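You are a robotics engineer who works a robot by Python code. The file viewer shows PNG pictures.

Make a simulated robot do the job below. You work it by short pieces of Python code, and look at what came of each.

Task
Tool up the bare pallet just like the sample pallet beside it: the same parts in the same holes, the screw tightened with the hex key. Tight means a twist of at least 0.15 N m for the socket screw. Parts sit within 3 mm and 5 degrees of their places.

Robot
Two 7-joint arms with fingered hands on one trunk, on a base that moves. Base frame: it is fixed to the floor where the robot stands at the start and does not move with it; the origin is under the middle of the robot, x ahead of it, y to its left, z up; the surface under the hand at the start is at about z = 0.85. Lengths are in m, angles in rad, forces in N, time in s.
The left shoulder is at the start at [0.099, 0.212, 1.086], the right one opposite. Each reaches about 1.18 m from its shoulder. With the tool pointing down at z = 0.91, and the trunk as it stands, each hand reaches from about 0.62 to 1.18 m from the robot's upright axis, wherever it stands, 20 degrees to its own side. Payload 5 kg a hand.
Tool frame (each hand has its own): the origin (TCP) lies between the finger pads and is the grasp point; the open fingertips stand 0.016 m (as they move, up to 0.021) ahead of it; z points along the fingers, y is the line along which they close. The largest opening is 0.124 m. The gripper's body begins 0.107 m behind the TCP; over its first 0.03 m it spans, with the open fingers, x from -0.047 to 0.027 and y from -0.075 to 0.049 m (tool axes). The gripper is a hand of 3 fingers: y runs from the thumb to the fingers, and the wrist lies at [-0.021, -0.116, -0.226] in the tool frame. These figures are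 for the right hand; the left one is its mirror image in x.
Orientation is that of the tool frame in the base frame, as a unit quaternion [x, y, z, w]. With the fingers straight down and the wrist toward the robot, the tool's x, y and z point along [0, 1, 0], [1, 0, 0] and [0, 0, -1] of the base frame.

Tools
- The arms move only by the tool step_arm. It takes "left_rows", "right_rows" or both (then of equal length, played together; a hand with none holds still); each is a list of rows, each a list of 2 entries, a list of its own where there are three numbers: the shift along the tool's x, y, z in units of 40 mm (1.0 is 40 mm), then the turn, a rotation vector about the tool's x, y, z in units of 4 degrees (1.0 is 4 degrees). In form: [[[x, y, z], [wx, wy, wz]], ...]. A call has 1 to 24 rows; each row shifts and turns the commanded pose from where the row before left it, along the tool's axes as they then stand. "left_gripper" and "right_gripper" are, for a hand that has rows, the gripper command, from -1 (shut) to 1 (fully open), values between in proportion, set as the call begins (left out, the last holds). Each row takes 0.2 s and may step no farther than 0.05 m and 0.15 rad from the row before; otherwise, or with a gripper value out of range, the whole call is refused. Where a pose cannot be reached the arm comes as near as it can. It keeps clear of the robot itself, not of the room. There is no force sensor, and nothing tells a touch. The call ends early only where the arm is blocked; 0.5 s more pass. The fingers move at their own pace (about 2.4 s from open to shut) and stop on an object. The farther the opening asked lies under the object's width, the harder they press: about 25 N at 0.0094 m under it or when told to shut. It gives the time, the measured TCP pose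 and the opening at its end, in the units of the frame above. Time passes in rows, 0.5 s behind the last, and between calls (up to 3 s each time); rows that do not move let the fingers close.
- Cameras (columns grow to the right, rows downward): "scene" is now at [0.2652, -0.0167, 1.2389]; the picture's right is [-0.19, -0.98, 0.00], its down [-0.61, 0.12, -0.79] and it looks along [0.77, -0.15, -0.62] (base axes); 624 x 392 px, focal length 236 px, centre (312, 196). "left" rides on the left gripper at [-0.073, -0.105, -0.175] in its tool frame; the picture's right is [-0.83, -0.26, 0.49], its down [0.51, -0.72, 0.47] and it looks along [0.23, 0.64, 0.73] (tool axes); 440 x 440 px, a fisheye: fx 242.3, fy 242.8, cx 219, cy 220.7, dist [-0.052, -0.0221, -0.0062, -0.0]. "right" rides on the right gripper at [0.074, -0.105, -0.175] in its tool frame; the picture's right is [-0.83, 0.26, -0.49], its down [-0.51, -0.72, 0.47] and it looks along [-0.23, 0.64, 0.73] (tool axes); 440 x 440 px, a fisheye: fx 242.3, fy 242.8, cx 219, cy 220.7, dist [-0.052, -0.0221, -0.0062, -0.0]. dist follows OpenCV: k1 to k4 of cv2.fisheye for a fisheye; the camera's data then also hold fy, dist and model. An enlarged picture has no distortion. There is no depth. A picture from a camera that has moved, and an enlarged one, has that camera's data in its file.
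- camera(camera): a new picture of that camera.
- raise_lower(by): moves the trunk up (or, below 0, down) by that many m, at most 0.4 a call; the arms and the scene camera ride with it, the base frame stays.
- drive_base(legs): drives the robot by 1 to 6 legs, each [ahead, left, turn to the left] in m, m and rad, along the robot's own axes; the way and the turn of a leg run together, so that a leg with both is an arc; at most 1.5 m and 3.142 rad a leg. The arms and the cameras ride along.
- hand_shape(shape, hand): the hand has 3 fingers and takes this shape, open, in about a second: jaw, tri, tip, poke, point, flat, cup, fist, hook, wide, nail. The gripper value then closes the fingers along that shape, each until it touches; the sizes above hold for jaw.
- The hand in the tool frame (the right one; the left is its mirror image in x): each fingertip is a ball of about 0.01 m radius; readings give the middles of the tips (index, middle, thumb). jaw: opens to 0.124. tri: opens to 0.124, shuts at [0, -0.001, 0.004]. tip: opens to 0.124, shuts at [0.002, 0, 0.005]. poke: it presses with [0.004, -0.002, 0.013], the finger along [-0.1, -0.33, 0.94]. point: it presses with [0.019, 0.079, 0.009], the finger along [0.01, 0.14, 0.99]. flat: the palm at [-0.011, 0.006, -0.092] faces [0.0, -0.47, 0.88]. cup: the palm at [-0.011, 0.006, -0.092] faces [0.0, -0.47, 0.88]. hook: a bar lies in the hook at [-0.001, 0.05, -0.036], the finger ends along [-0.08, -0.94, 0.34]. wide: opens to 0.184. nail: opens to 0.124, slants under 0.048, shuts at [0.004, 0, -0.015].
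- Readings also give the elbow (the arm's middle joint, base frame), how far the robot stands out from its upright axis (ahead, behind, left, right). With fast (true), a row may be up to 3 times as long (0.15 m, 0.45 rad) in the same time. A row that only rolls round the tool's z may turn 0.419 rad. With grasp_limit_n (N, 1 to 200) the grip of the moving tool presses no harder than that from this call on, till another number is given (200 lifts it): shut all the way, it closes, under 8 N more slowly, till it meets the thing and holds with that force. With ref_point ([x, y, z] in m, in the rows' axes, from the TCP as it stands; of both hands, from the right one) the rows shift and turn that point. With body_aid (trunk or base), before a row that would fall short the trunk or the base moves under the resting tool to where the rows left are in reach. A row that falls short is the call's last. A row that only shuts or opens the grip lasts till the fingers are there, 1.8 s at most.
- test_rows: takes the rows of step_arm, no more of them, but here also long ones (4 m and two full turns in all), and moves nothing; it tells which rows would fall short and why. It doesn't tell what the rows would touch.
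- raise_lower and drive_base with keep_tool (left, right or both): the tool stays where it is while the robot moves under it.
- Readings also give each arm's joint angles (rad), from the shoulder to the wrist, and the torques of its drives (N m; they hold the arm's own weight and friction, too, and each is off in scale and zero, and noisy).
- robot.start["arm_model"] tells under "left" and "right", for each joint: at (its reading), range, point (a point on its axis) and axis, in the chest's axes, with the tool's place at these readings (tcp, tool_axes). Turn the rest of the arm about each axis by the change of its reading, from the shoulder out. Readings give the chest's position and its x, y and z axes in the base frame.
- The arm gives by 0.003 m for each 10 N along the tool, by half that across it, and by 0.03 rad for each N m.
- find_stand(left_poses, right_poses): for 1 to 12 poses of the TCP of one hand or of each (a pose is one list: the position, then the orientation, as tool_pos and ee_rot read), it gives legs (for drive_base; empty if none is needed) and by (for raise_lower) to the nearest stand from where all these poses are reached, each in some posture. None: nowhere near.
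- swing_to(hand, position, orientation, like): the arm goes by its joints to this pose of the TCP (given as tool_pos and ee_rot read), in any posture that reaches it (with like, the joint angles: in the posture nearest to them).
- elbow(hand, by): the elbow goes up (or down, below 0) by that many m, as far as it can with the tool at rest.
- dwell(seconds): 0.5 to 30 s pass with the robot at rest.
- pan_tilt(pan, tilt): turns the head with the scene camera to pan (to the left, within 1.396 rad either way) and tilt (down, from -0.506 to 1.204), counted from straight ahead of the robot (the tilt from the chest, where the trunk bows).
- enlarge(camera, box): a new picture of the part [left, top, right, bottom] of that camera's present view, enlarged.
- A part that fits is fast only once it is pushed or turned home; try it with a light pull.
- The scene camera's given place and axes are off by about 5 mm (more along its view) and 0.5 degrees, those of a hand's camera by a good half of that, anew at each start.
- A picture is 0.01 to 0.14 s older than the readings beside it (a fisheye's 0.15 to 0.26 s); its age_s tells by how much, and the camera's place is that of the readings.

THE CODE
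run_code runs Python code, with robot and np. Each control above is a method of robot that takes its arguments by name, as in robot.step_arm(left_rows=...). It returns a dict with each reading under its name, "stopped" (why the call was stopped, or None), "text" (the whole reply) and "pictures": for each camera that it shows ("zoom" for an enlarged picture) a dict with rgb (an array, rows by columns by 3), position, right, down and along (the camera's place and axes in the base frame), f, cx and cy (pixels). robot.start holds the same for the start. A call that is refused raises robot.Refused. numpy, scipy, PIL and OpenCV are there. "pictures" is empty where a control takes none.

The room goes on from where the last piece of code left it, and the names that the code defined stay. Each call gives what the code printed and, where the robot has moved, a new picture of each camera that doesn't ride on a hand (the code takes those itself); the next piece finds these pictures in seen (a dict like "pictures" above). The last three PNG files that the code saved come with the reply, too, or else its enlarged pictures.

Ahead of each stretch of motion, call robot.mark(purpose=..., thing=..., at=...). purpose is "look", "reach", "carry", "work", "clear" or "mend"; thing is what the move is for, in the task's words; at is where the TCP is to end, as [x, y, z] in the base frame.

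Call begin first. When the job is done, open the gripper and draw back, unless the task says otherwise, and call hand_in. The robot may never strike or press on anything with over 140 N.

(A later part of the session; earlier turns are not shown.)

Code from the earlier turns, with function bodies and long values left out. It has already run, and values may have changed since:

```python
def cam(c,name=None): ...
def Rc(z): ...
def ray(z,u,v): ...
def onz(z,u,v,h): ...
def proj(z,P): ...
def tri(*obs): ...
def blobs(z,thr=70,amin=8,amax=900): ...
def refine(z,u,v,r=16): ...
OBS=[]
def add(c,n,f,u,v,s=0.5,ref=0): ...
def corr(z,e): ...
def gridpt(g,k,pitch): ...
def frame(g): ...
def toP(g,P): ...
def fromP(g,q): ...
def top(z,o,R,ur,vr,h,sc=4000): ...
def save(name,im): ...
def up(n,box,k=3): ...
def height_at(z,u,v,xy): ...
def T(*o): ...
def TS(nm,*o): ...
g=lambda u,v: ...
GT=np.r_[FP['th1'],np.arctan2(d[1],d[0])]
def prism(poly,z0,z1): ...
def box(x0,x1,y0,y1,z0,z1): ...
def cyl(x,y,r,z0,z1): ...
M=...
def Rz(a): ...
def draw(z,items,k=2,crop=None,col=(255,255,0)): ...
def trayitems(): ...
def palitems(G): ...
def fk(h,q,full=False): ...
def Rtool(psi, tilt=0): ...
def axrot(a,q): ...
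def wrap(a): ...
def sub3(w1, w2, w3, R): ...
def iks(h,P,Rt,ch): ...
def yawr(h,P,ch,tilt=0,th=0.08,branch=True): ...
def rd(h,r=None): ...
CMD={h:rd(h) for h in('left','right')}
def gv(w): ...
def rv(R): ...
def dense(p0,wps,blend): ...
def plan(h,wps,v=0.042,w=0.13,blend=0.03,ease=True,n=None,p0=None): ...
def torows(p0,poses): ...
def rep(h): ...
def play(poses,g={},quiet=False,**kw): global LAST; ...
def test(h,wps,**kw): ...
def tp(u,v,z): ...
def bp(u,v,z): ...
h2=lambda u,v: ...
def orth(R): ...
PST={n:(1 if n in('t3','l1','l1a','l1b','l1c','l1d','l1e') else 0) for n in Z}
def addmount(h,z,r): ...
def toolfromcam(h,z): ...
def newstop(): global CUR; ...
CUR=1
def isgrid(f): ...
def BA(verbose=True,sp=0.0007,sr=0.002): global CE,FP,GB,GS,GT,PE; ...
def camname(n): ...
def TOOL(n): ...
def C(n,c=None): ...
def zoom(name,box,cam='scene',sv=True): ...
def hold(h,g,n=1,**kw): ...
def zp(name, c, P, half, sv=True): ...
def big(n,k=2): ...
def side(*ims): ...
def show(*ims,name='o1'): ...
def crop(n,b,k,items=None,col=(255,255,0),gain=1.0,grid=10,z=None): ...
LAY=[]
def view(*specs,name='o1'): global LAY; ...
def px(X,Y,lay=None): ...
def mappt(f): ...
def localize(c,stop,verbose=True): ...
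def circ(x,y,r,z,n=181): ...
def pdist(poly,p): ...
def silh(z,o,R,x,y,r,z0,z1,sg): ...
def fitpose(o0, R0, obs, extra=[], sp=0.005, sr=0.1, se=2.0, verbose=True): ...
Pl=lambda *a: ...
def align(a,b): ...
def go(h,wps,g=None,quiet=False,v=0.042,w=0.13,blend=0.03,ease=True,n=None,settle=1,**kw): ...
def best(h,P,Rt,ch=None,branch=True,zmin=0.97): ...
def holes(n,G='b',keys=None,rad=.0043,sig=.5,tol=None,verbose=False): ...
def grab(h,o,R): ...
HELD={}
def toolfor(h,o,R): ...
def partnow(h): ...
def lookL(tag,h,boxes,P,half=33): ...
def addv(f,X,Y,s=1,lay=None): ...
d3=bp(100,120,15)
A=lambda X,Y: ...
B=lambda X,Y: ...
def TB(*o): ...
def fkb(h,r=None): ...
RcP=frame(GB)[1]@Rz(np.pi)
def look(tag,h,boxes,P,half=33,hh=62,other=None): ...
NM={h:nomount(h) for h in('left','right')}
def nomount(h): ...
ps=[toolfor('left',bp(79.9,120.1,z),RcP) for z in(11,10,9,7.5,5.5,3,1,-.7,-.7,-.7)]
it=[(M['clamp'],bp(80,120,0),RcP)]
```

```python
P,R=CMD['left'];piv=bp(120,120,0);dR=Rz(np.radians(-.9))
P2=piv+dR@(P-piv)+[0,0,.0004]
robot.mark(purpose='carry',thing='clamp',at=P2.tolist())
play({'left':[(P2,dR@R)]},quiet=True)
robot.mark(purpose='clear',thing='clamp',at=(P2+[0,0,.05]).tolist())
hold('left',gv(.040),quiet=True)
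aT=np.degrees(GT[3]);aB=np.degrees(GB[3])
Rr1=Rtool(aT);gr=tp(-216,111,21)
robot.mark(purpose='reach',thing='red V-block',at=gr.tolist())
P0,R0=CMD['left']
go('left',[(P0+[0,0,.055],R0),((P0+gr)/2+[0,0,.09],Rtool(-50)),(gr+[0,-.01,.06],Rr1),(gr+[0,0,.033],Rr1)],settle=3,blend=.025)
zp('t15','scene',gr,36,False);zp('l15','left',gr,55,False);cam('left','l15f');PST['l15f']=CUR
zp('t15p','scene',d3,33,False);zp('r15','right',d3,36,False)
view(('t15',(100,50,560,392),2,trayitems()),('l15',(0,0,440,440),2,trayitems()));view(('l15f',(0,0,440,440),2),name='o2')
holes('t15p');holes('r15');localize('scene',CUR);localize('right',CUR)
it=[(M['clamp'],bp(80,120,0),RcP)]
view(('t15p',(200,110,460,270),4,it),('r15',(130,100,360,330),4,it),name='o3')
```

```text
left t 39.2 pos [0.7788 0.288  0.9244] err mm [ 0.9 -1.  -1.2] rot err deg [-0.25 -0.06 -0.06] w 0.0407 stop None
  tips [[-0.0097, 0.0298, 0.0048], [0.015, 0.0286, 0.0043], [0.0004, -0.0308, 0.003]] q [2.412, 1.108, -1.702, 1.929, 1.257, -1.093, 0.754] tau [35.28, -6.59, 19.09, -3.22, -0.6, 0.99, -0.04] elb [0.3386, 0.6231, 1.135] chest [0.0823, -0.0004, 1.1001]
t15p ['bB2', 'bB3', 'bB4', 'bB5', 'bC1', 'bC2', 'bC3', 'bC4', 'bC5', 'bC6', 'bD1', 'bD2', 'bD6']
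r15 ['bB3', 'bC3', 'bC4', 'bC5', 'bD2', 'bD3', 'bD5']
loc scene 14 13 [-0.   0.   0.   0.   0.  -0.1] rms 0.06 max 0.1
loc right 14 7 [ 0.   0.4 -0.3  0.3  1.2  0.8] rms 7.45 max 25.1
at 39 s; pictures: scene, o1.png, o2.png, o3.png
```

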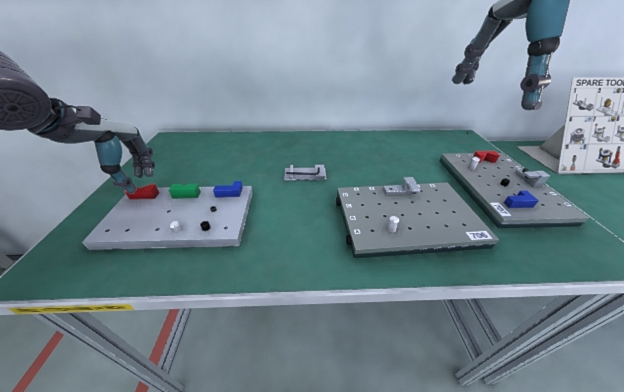

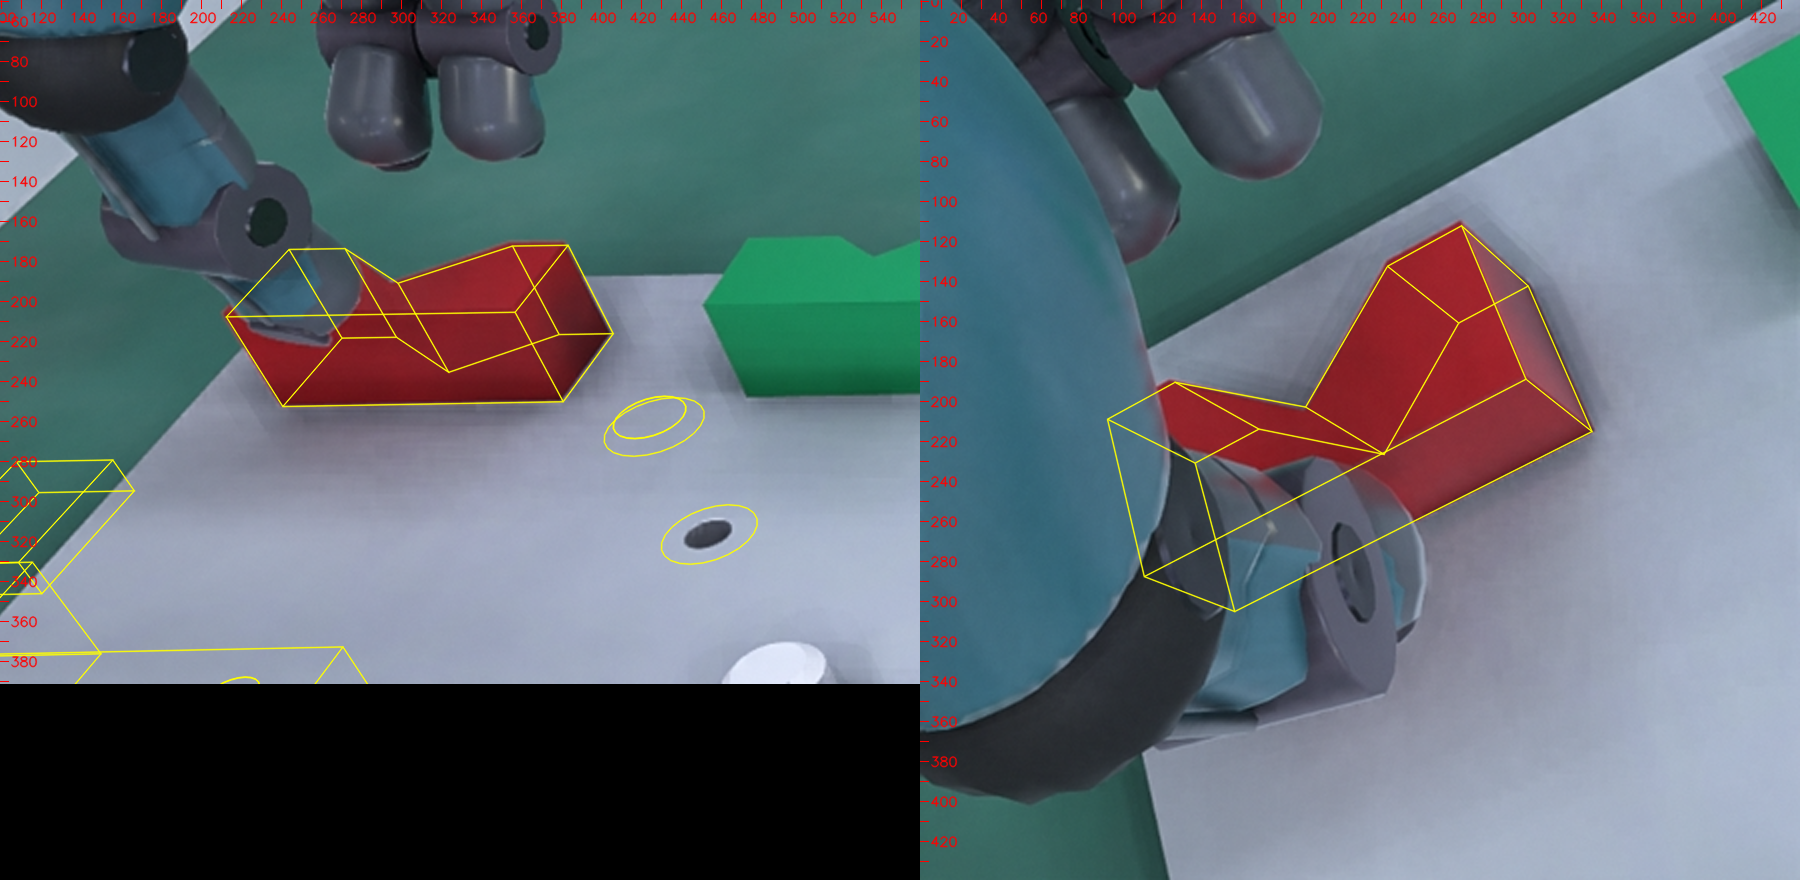

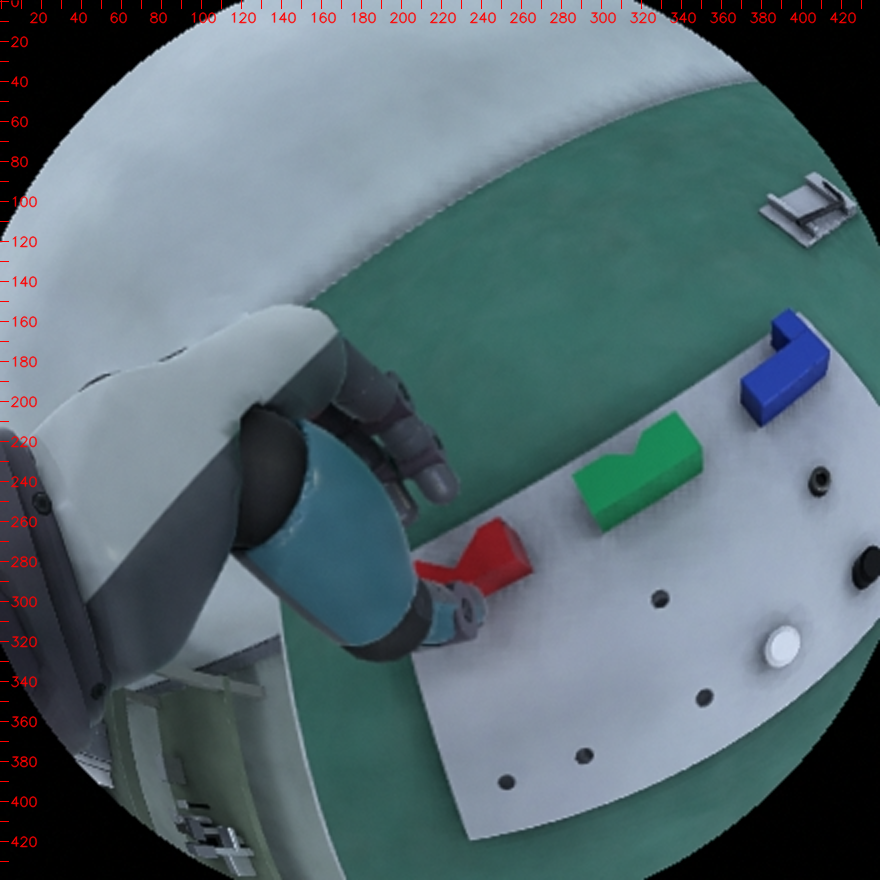

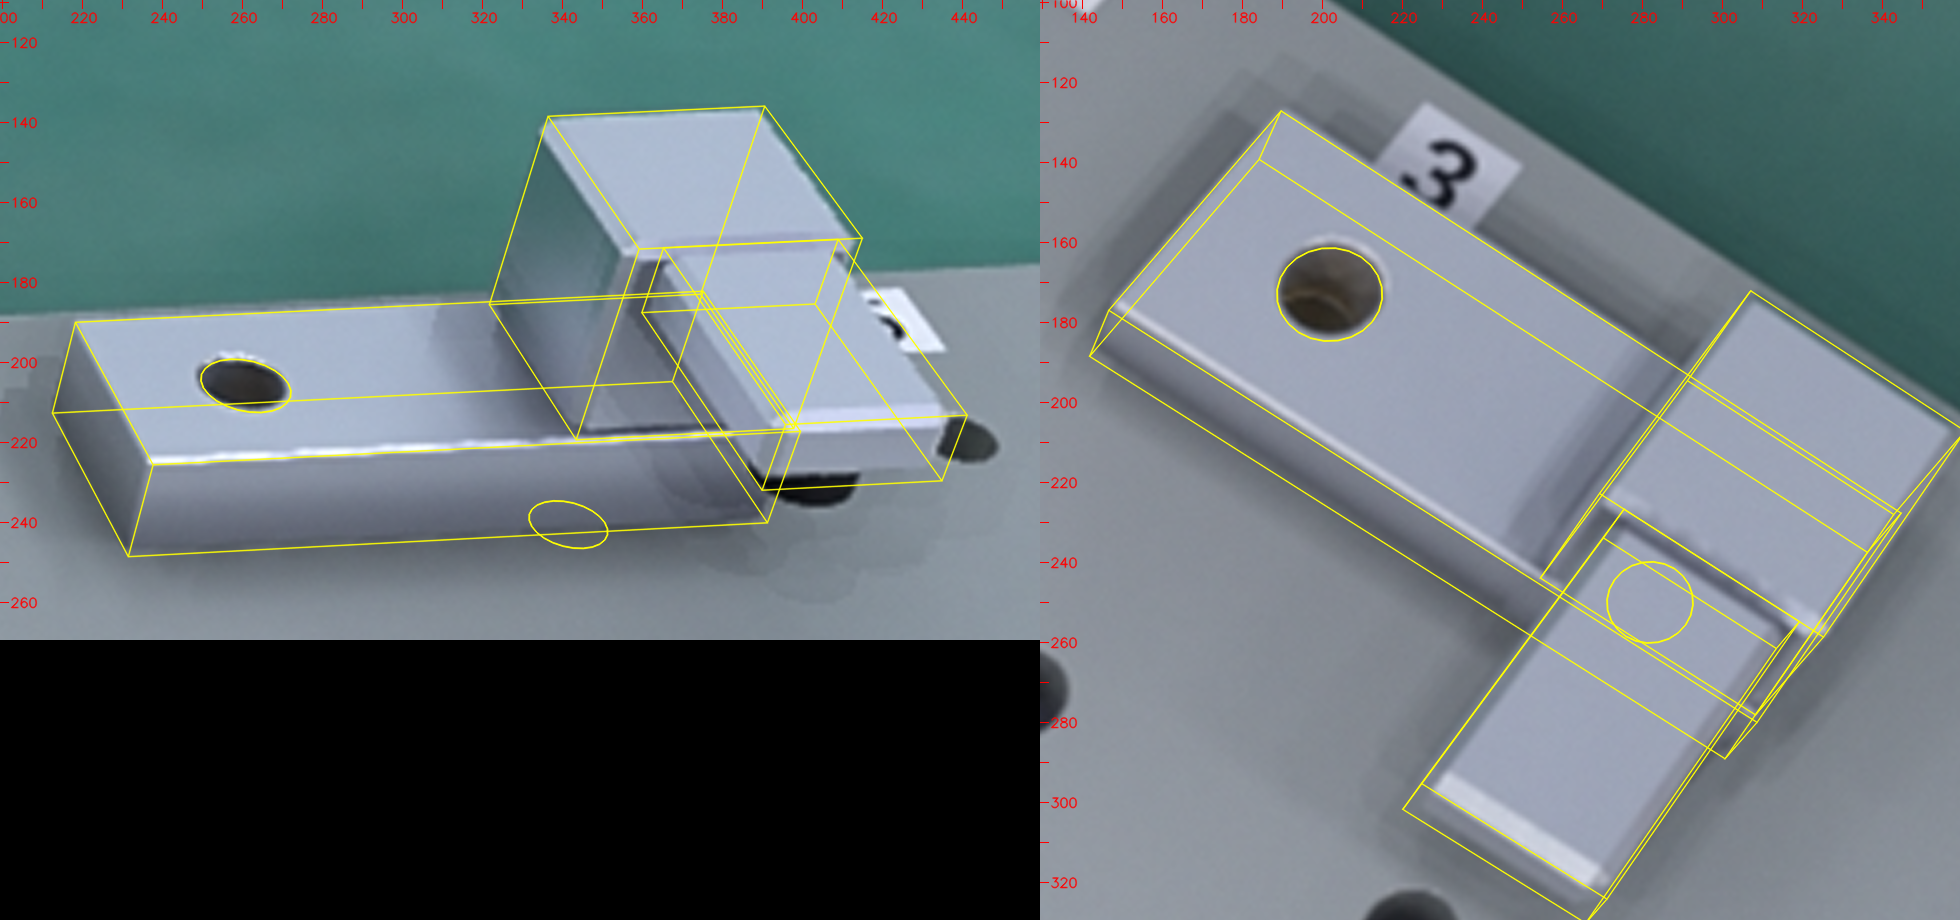

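```python
COV={'bA2','bD3','bD4'}
OBS[:]=[o for o in OBS if not(o[1]=='r15' and o[2]=='bD3')];localize('right',CUR)
_holes=holes
def holes(n,keys=None,**kw):
    _holes(n,keys=keys or [f for f in ['b'+r+str(c) for r in'ABCD' for c in range(1,7)] if f not in COV],**kw)
M['red']=prism([(-30,-12),(30,-12),(30,12),(18,12),(0,-1),(-18,12),(-30,12)],0,26)+cyl(-20,0,4,-9,-9)+cyl(20,0,4,-9,-9)
CMD['left']=TOOL('l15');print(CMD['left'][0],gr)
robot.mark(purpose='reach',thing='red V-block',at=gr.tolist())
go('left',[(gr+[0,0,.018],Rr1),(gr,Rr1)],v=.012,blend=.008,settle=0,quiet=True)
hold('left',-1);newstop()
zp('t16','scene',gr,36,False);zp('l16','left',gr-[0,0,.01],55,False)
view(('t16',(100,50,560,392),2,trayitems()[:1]),('l16',(0,0,440,440),2,trayitems()[:1]))
```

```text
loc right 14 6 [-0.1  0.3 -0.2  0.5  0.9  0.5] rms 0.13 max 0.4
[0.7785 0.2865 0.925 ] [0.7779 0.289  0.8926]
left t 42.1 pos [0.7799 0.2892 0.8954] err mm [2.  0.2 2.8] rot err deg [ 0.25  0.06 -0.06] w 0.0202 stop None
  tips [[-0.0094, 0.0163, 0.0048], [0.0163, 0.018, 0.0041], [0.0002, -0.0234, 0.004]] q [2.379, 1.11, -1.731, 1.932, 1.208, -1.051, 0.773] tau [33.38, -4.49, 19.66, -1.38, -0.53, 0.93, -0.08] elb [0.3396, 0.6263, 1.13] chest [0.0823, 0.0003, 1.1027]
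at 42 s; pictures: scene, o1.png
```

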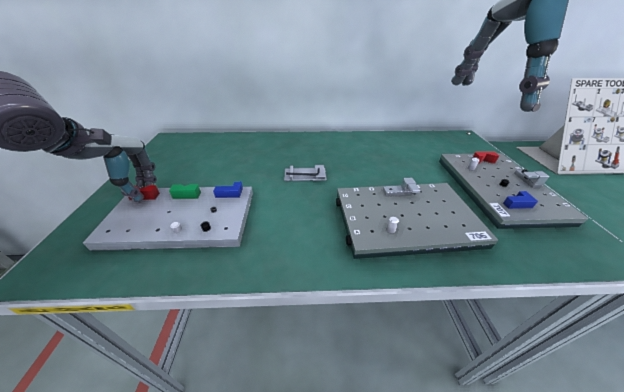

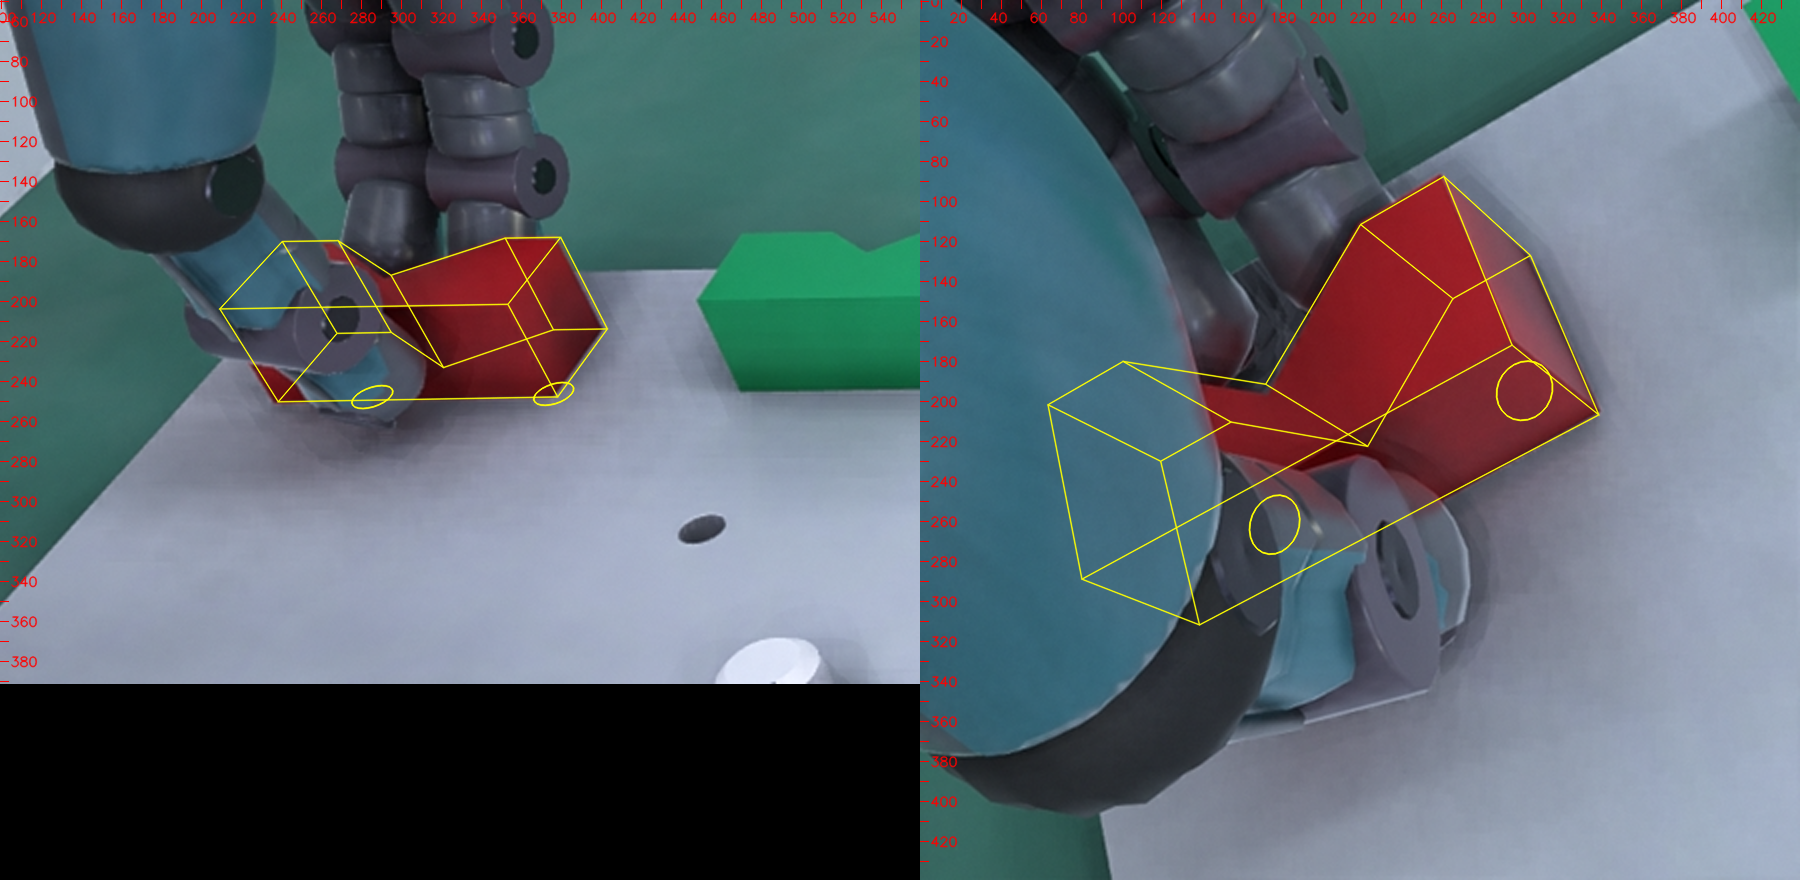

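```python
CMD['left']=TOOL('l16');grab('left',tp(-220,111,0),frame(GT)[1])
RrP=frame(GB)[1]@Rz(-np.pi/2)
Pd,Rd=toolfor('left',bp(0,60,0),RrP)
robot.mark(purpose='carry',thing='red V-block',at=Pd.tolist())
P0,R0=CMD['left']
ps=[(P0+[0,0,d],R0) for d in(.003,.008,.015)]
ps+=plan('left',[(P0+[0,0,.06],R0),((P0+Pd)/2+[0,0,.075],Rtool(-52)),(Pd+[0,.01,.055],Rd),(Pd+[0,0,.017],Rd)],p0=ps[-1],blend=.025)
ps+=[ps[-1]]*3
play({'left':ps});newstop()
b1=bp(0,60,15)
look('17','left',[[240,160,350,270],[200,110,300,210]],b1,other='right');cam('left','l17f');PST['l17f']=CUR
P,Rt=TOOL('l17');o,R=P+Rt@HELD['left'][0],Rt@HELD['left'][1];it=[(M['red'],o,R)]
view(('t17',(0,0,624,392),2,it));view(('l17',(0,0,440,440),2,it),('r17',(0,0,440,440),2,it),name='o2');view(('l17f',(0,0,440,440),2),name='o3')
```

```text
left t 46.7 pos [ 0.6198 -0.2065  0.9169] err mm [-1.   3.7  0.5] rot err deg [-0.25  0.16  0.07] w 0.016 stop None
  tips [[-0.0078, 0.0148, 0.0038], [0.0161, 0.0166, 0.005], [-0.0012, -0.0199, 0.0026]] q [2.255, 0.342, -1.538, 1.782, 1.805, -0.983, -0.283] tau [43.53, 0.59, 21.43, 0.06, 0.54, 1.32, 0.03] elb [0.5607, 0.3391, 1.1238] chest [0.0811, 0.0005, 1.1041]
l17 ['bA1']
l17a ['bA1', 'bA3', 'bA4']
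l17b ['bA3', 'bA4', 'bA5', 'bA6', 'bB4', 'bB5', 'bB6']
t17 ['bA1', 'bA3', 'bB2', 'bB3', 'bC3', 'bC4']
loc left 17 11 [-0.2  1.8 -1.4  0.8 -0.  -0.3] rms 0.11 max 0.2
loc scene 17 6 [ 0.  0. -0.  0. -0.  0.] rms 0.03 max 0.1
r17 ['bA1', 'bA3', 'bA4', 'bB2', 'bB3', 'bB4', 'bC3', 'bD2']
loc right 17 8 [-0.1  0.  -0.2 -0.3  0.8  0.2] rms 0.24 max 0.6
tool vs cmd [-3.   2.3 -0.2] [-0.18  0.24  0.07]
at 47 s; pictures: scene, o1.png, o2.png, o3.png
```

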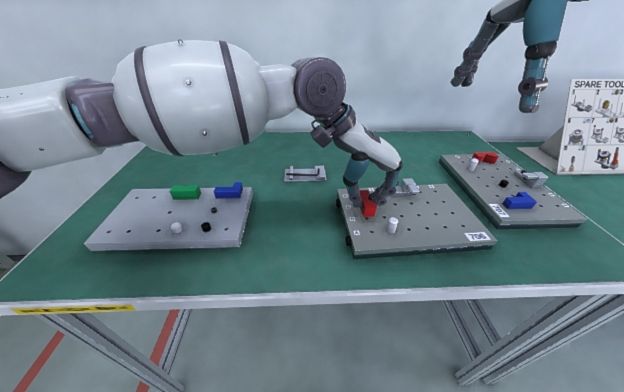

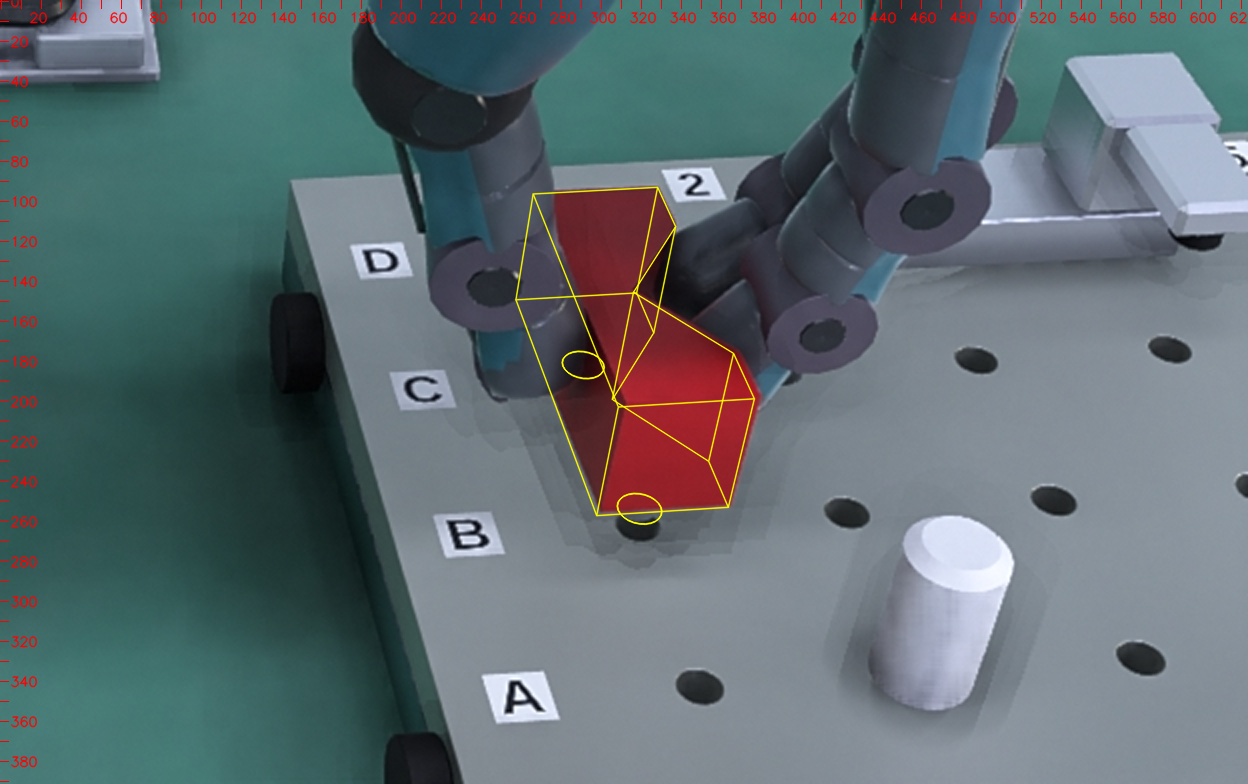

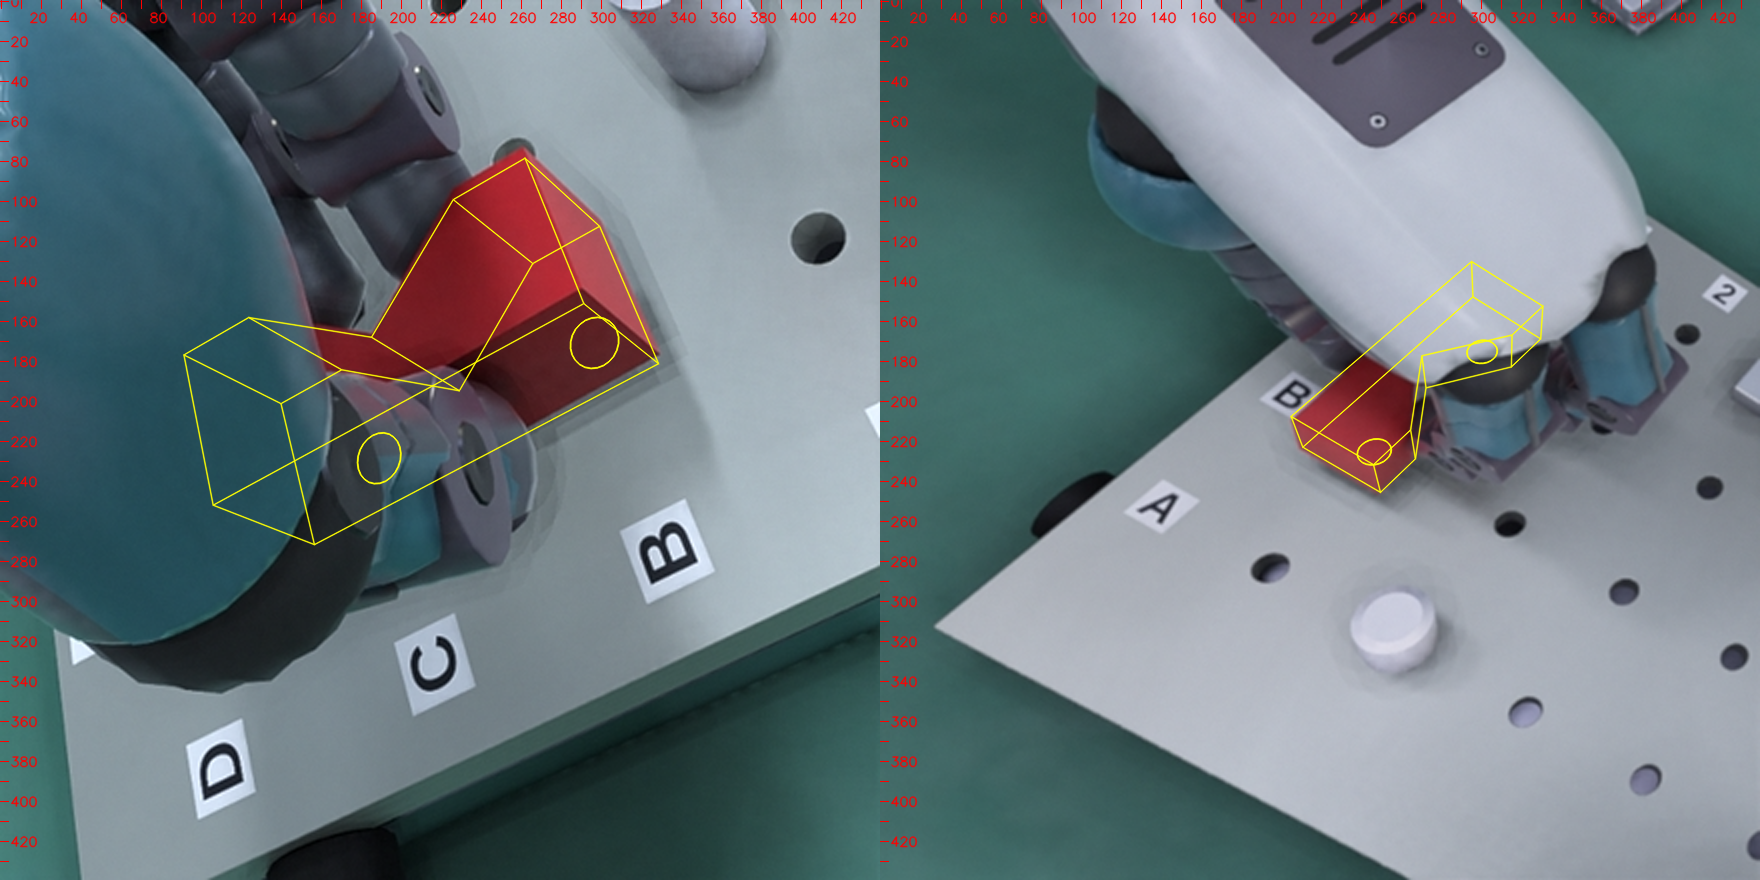

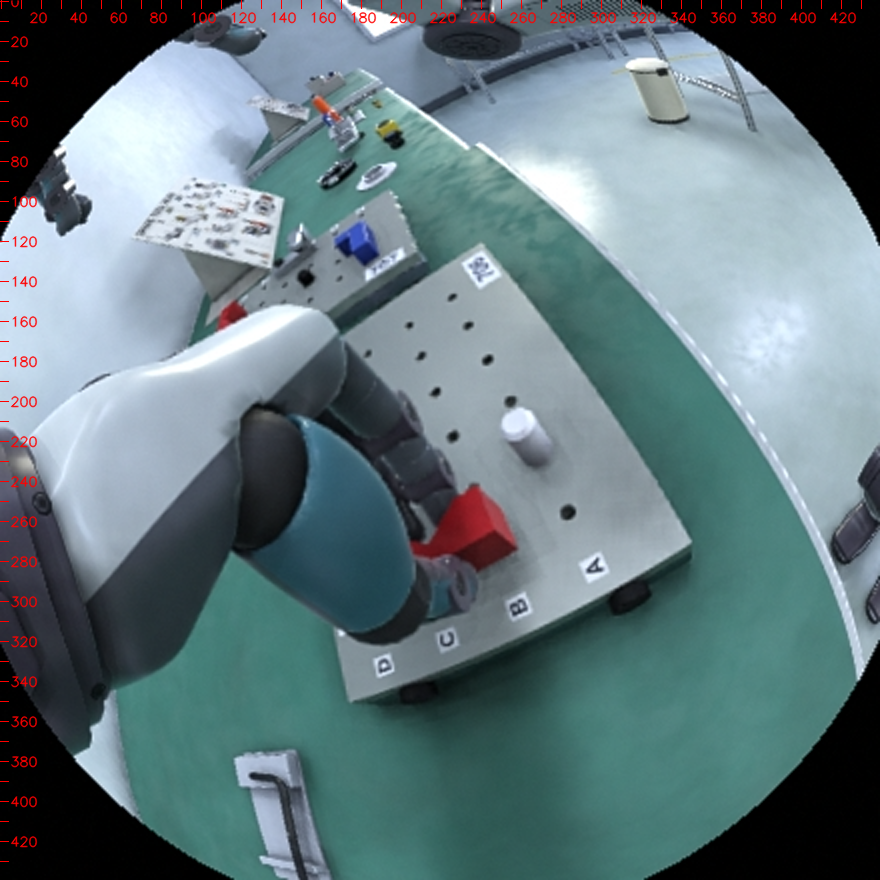

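```python
zoom('l17c',[195,222,275,302],'left',False);zp('t17t','scene',tp(-200,80,0),33,False)
FP['th4']=tp(-240,111,0);FP['th5']=tp(-200,111,0);holes('t17t',keys=['th4','th5','th3','th2'])
for o_ in OBS:
    if o_[1]=='t17t': print(o_[2],toP(GT,onz(C('t17t'),o_[3],o_[4],GT[2]))*1000)
OBS[:]=[o_ for o_ in OBS if o_[2] not in('th4','th5')];del FP['th4'],FP['th5']
view(('t17',(255,80,395,280),5,None,None,1.4),('l17c',(60,90,360,340),4,None,None,1.4));L1=LAY
view(('r17',(190,165,290,255),8,None,None,1.4),name='o2');L2=LAY
```

```text
t17t ['th4', 'th5', 'th3', 'th2']
th4 [-240.411   109.7614    0.    ]
th5 [-200.3885  109.8409    0.    ]
th3 [-140.3222   54.8891    0.    ]
th2 [-140.2596   -0.162     0.    ]
at 47 s; pictures: o1.png, o2.png
```

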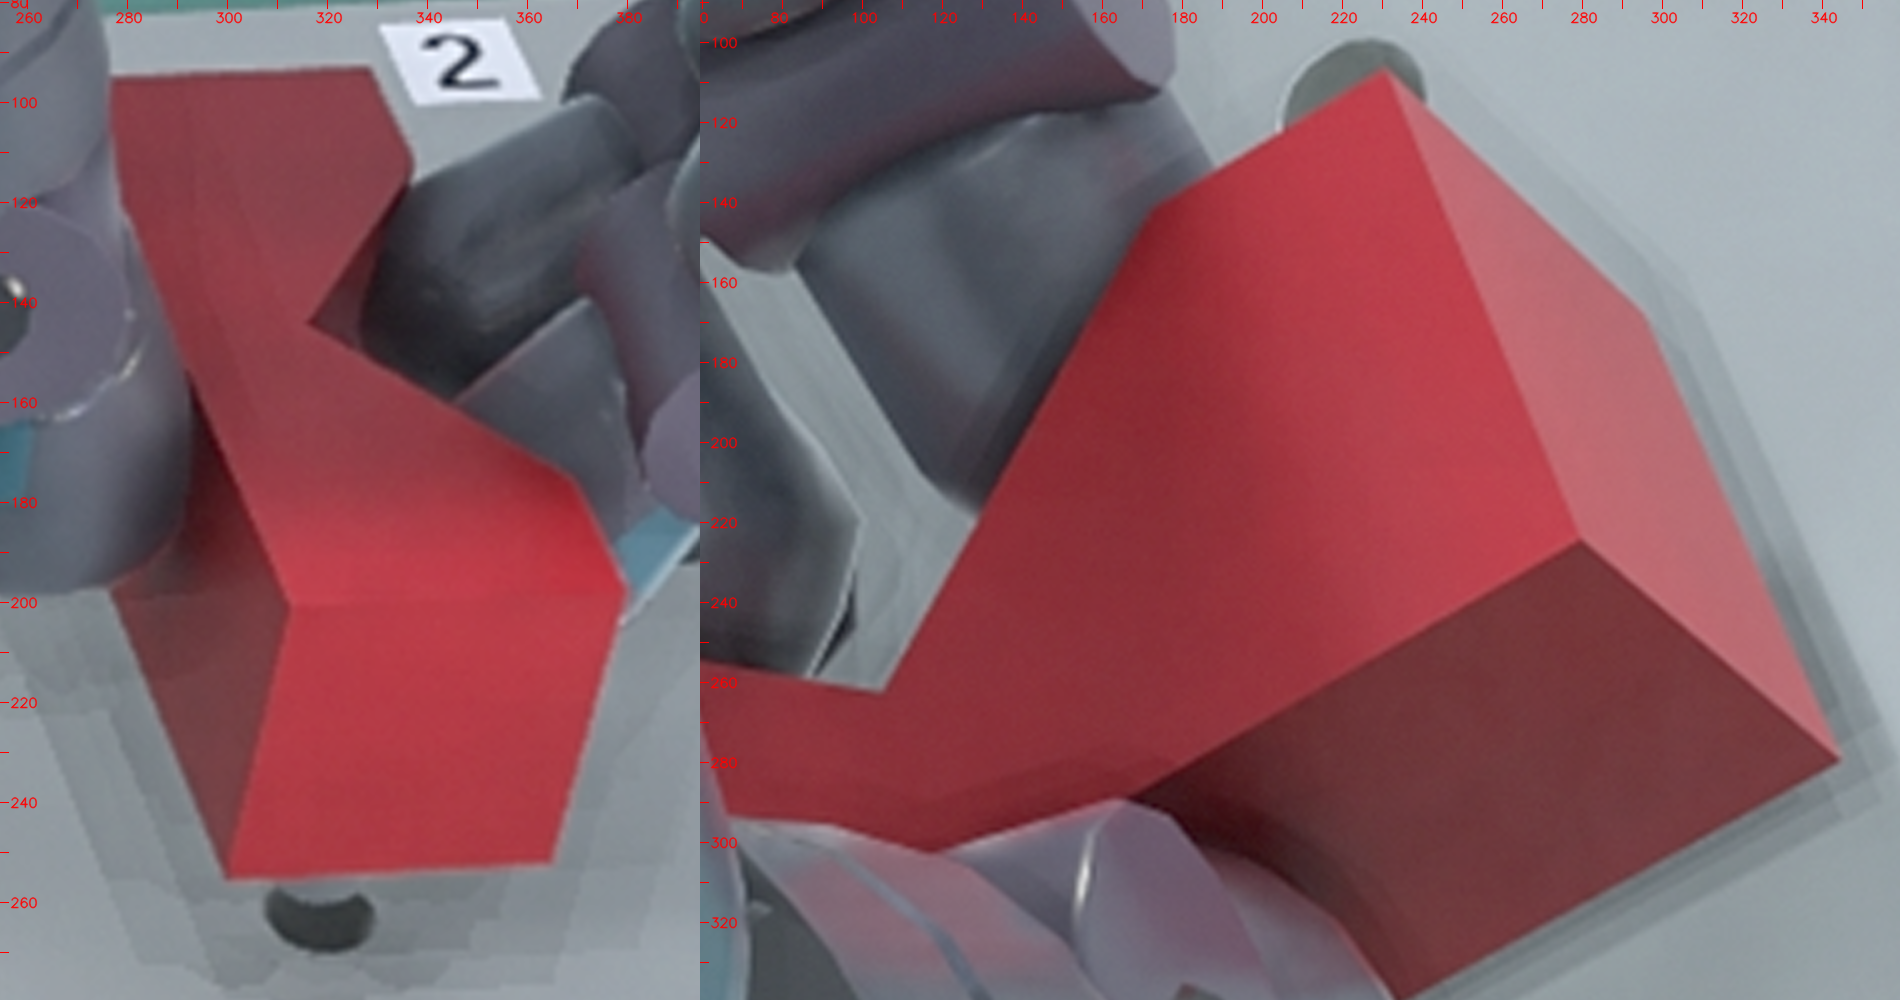

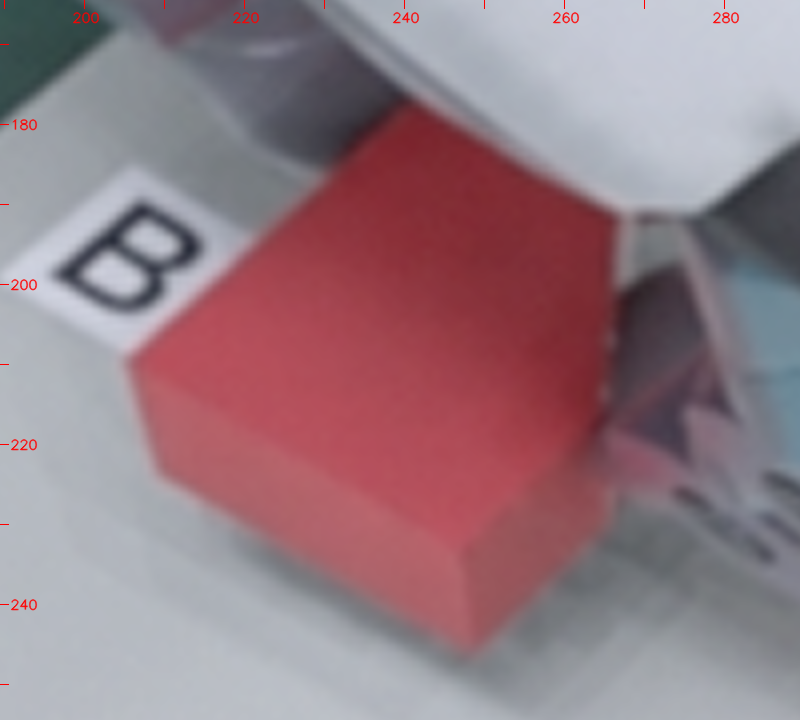

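```python
def redobs(d):
    # keys: (x sign/pos, y, top?)
    P={'ntl':lambda e:(e[0],-e[1],e[2]),'ntr':lambda e:(e[0],e[1],e[2]),'nbl':lambda e:(e[0],-e[1],0),'nbr':lambda e:(e[0],e[1],0),
       'ftr':lambda e:(-e[0],e[1],e[2]),'ftl':lambda e:(-e[0],-e[1],e[2]),'fbl':lambda e:(-e[0],-e[1],0),'v':lambda e:(0,e[3],e[2]),'nv':lambda e:(e[4],e[1],e[2]),'fv':lambda e:(-e[4],e[1],e[2])}
    return [((lambda e,f=P[k]:('p',f(e))),v) for k,v in d.items()]
obs=redobs({'ntl':[A(290,602),A(1580,540),B(128,361)],'ntr':[A(629,592),A(1387,68),B(462,548)],'nbl':[A(226,880),A(1841,760),B(158,470)],'nbr':[A(553,861),A(1646,315),B(472,657)],
 'ftr':[A(372,66)],'v':[A(308,323),A(883,692)],'nv':[A(574,480),A(1152,210)],'fv':[A(415,165)]})
o,R,ex=fitpose(bp(0,60,17),RrP,obs,[30,12,26,-1,18],se=1)
print(toP(GB,o)*1000,np.degrees(rv(frame(GB)[1].T@R@Rz(np.pi/2))));oR,RR,exR=o,R,ex
view(('t1',(265,10,495,125),4,None,None,1.4),('l9b',(15,90,175,260),5,None,None,1.4))
```

```text
fit o [ 0.6199 -0.2068  0.8945] d mm [-4.1  2.8  1.3] rot deg [1.9 0.4 1. ] ex [29.9 11.9 25.8 -1.9 18.2] sd [0.12 0.16 0.21] [0.3 0.2 0.2] 
 res [ 0.9  0.6  0.  -0.2 -0.7 -0.6  0.2 -0.3 -0.3  0.7 -0.5  0.1  0.3 -0.2  0.2  0.3 -0.4  0.5 -0.1  0.4 -0.3 -0.2 -0.1 -0.4  0.1  0.2  0.3  0.2 -0.1
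  0.1  0.3 -0.1  0.1  0.4  0.9 -0.5]
[-2.3088 55.6233 18.281 ] [-0.6339  1.8758  1.0077]
at 47 s; pictures: o1.png
```

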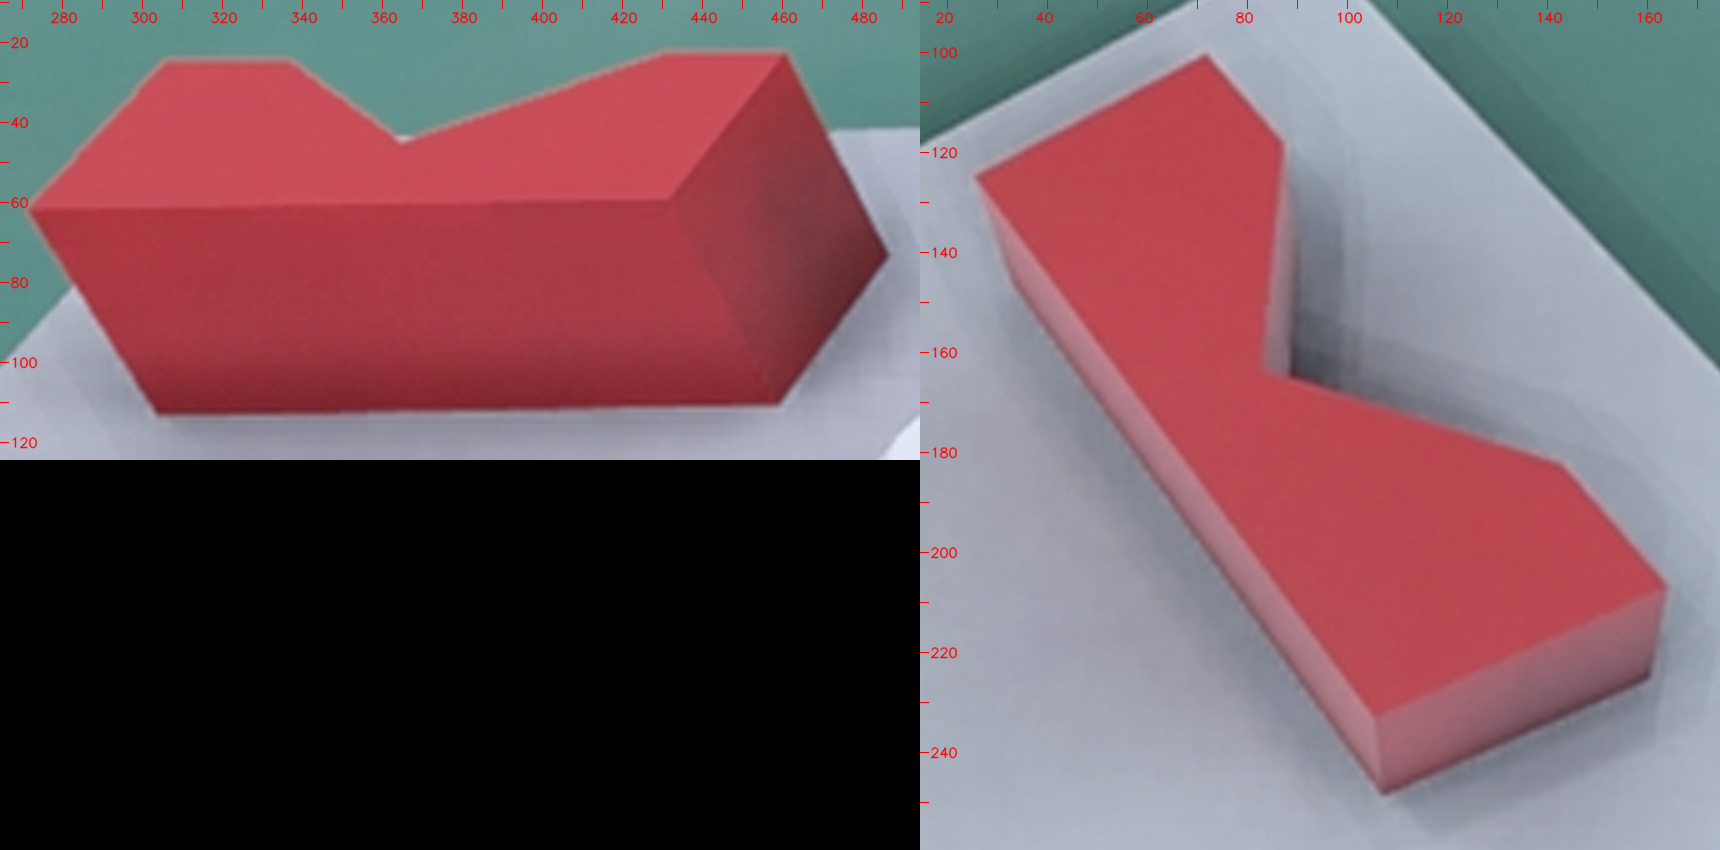

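```python
obs=redobs({'ftl':Pl((29,210),(975,177)),'ftr':Pl((166,60),(1207,54)),'fv':Pl((291,60),(1285,145)),'v':Pl((401,144),(1264,371)),'nv':Pl((667,51),(1563,464)),'ntr':Pl((786,51),(1668,585)),
 'ntl':Pl((670,199),(1378,716)),'nbl':Pl((779,405),(1384,796)),'nbr':Pl((889,255),(1650,677)),'fbl':Pl((158,414))})
o,R,ex=fitpose(tp(-220,111,0),frame(GT)[1],obs,list(exR),se=.1)
print(toP(GT,o)*1000)
ob=redobs({'ftr':[('s1',364.5,88)],'ftl':[('s1',334,64)],'ntl':[('s1',215.5,65)]})
print([ (toP(GS,onz(C('s1'),*uv,GS[2]+.0258))[:2]*1000).round(1) for uv in((215.5,65),(334,64),(364.5,88),(288,75))])
```

```text
fit o [0.7783 0.2931 0.8722] d mm [-0.2  0.1  0.6] rot deg [0.1 0.1 0.1] ex [29.9 11.9 25.8 -2.  18.2] sd [0.18 0.11 0.16] [0.2 0.3 0.2] 
 res [ 0.2 -0.4 -0.7 -0.3  0.7  0.1 -0.7 -0.5 -0.1 -0.3 -0.7 -0.8  1.1 -0.8 -0.7 -0.6 -0.1  0.6 -0.1 -0.3  0.4  0.2  0.1 -0.2  0.1 -0.1 -0.7  0.3  0.3
 -0.1 -0.1 -0.   0.5  0.  -0.   0.1  0.3  0.2]
[-220.0949  110.7776    0.5564]
[array([-11.1,  30.3]), array([-10.7,  90.2]), array([13. , 89.6]), array([-0.4, 60.2])]
at 47 s; pictures: none, as the robot has not moved
```

```python
M['red']=prism([(-30,-12),(30,-12),(30,12),(18,12),(0,-2),(-18,12),(-30,12)],0,26)+cyl(-20,-1,4,-9,-9)+cyl(20,-1,4,-9,-9)
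CMD['left']=TOOL('l17');grab('left',oR,RR)
go('left',[toolfor('left',bp(1,60,14.5),RrP),toolfor('left',bp(1,60,12),RrP)],v=.003,w=.02,settle=2,ease=False)
look('18','left',[[240,160,350,270],[200,110,300,210]],b1,other='right');zoom('l18c',[195,222,275,302],'left',False)
def pose_now(h,n,R0):
    P,Rt=TOOL(n);o,R=P+Rt@HELD[h][0],Rt@HELD[h][1]
    print('part',(toP(GB,o)*1000).round(1),'rot(u,v,z)',np.degrees(frame(GB)[1].T@rv(R@R0.T)).round(2));return o,R
o,R=pose_now('left','l18',RrP);it=[(M['red'],o,R)]
view(('t18',(255,90,395,290),5,it,(255,255,0),1.4),('l18c',(60,90,360,340),4,it,(255,255,0),1.4))
```

```text
left t 47.8 pos [ 0.625  -0.212   0.9109] err mm [ 3.4 -1.2  1. ] rot err deg [ 0.21 -0.37 -0.02] w 0.0161 stop None
  tips [[-0.0093, 0.0143, 0.0035], [0.0145, 0.0169, 0.004], [-0.0012, -0.0199, 0.0026]] q [2.232, 0.344, -1.529, 1.775, 1.796, -0.963, -0.321] tau [43.85, 0.32, 21.32, -1.25, 0.51, 1.4, -0.06] elb [0.5593, 0.339, 1.1111] chest [0.0812, 0.0004, 1.1041]
l18 []
l18a ['bA1', 'bA3', 'bA4']
l18b ['bA3', 'bA4', 'bA5', 'bA6', 'bB4', 'bB5', 'bB6']
t18 ['bA1', 'bA3', 'bB2', 'bB3', 'bC3', 'bC4']
loc left 18 10 [-2.   0.5  0.1 -1.   1.   1.1] rms 0.14 max 0.3
loc scene 18 6 [ 0.   0.   0.   0.  -0.1  0. ] rms 0.03 max 0.1
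r18 ['bA1', 'bA3', 'bA4', 'bB2', 'bB3', 'bB4', 'bC3', 'bD2']
loc right 18 8 [-0.2  0.2 -0.2  0.3  1.2  0.6] rms 0.21 max 0.5
tool vs cmd [ 1.7 -0.5 -0. ] [ 0.27 -0.31  0.07]
part [ 1.2 61.8 12. ] rot(u,v,z) [0.28 0.3  0.07]
at 48 s; pictures: scene, o1.png
```

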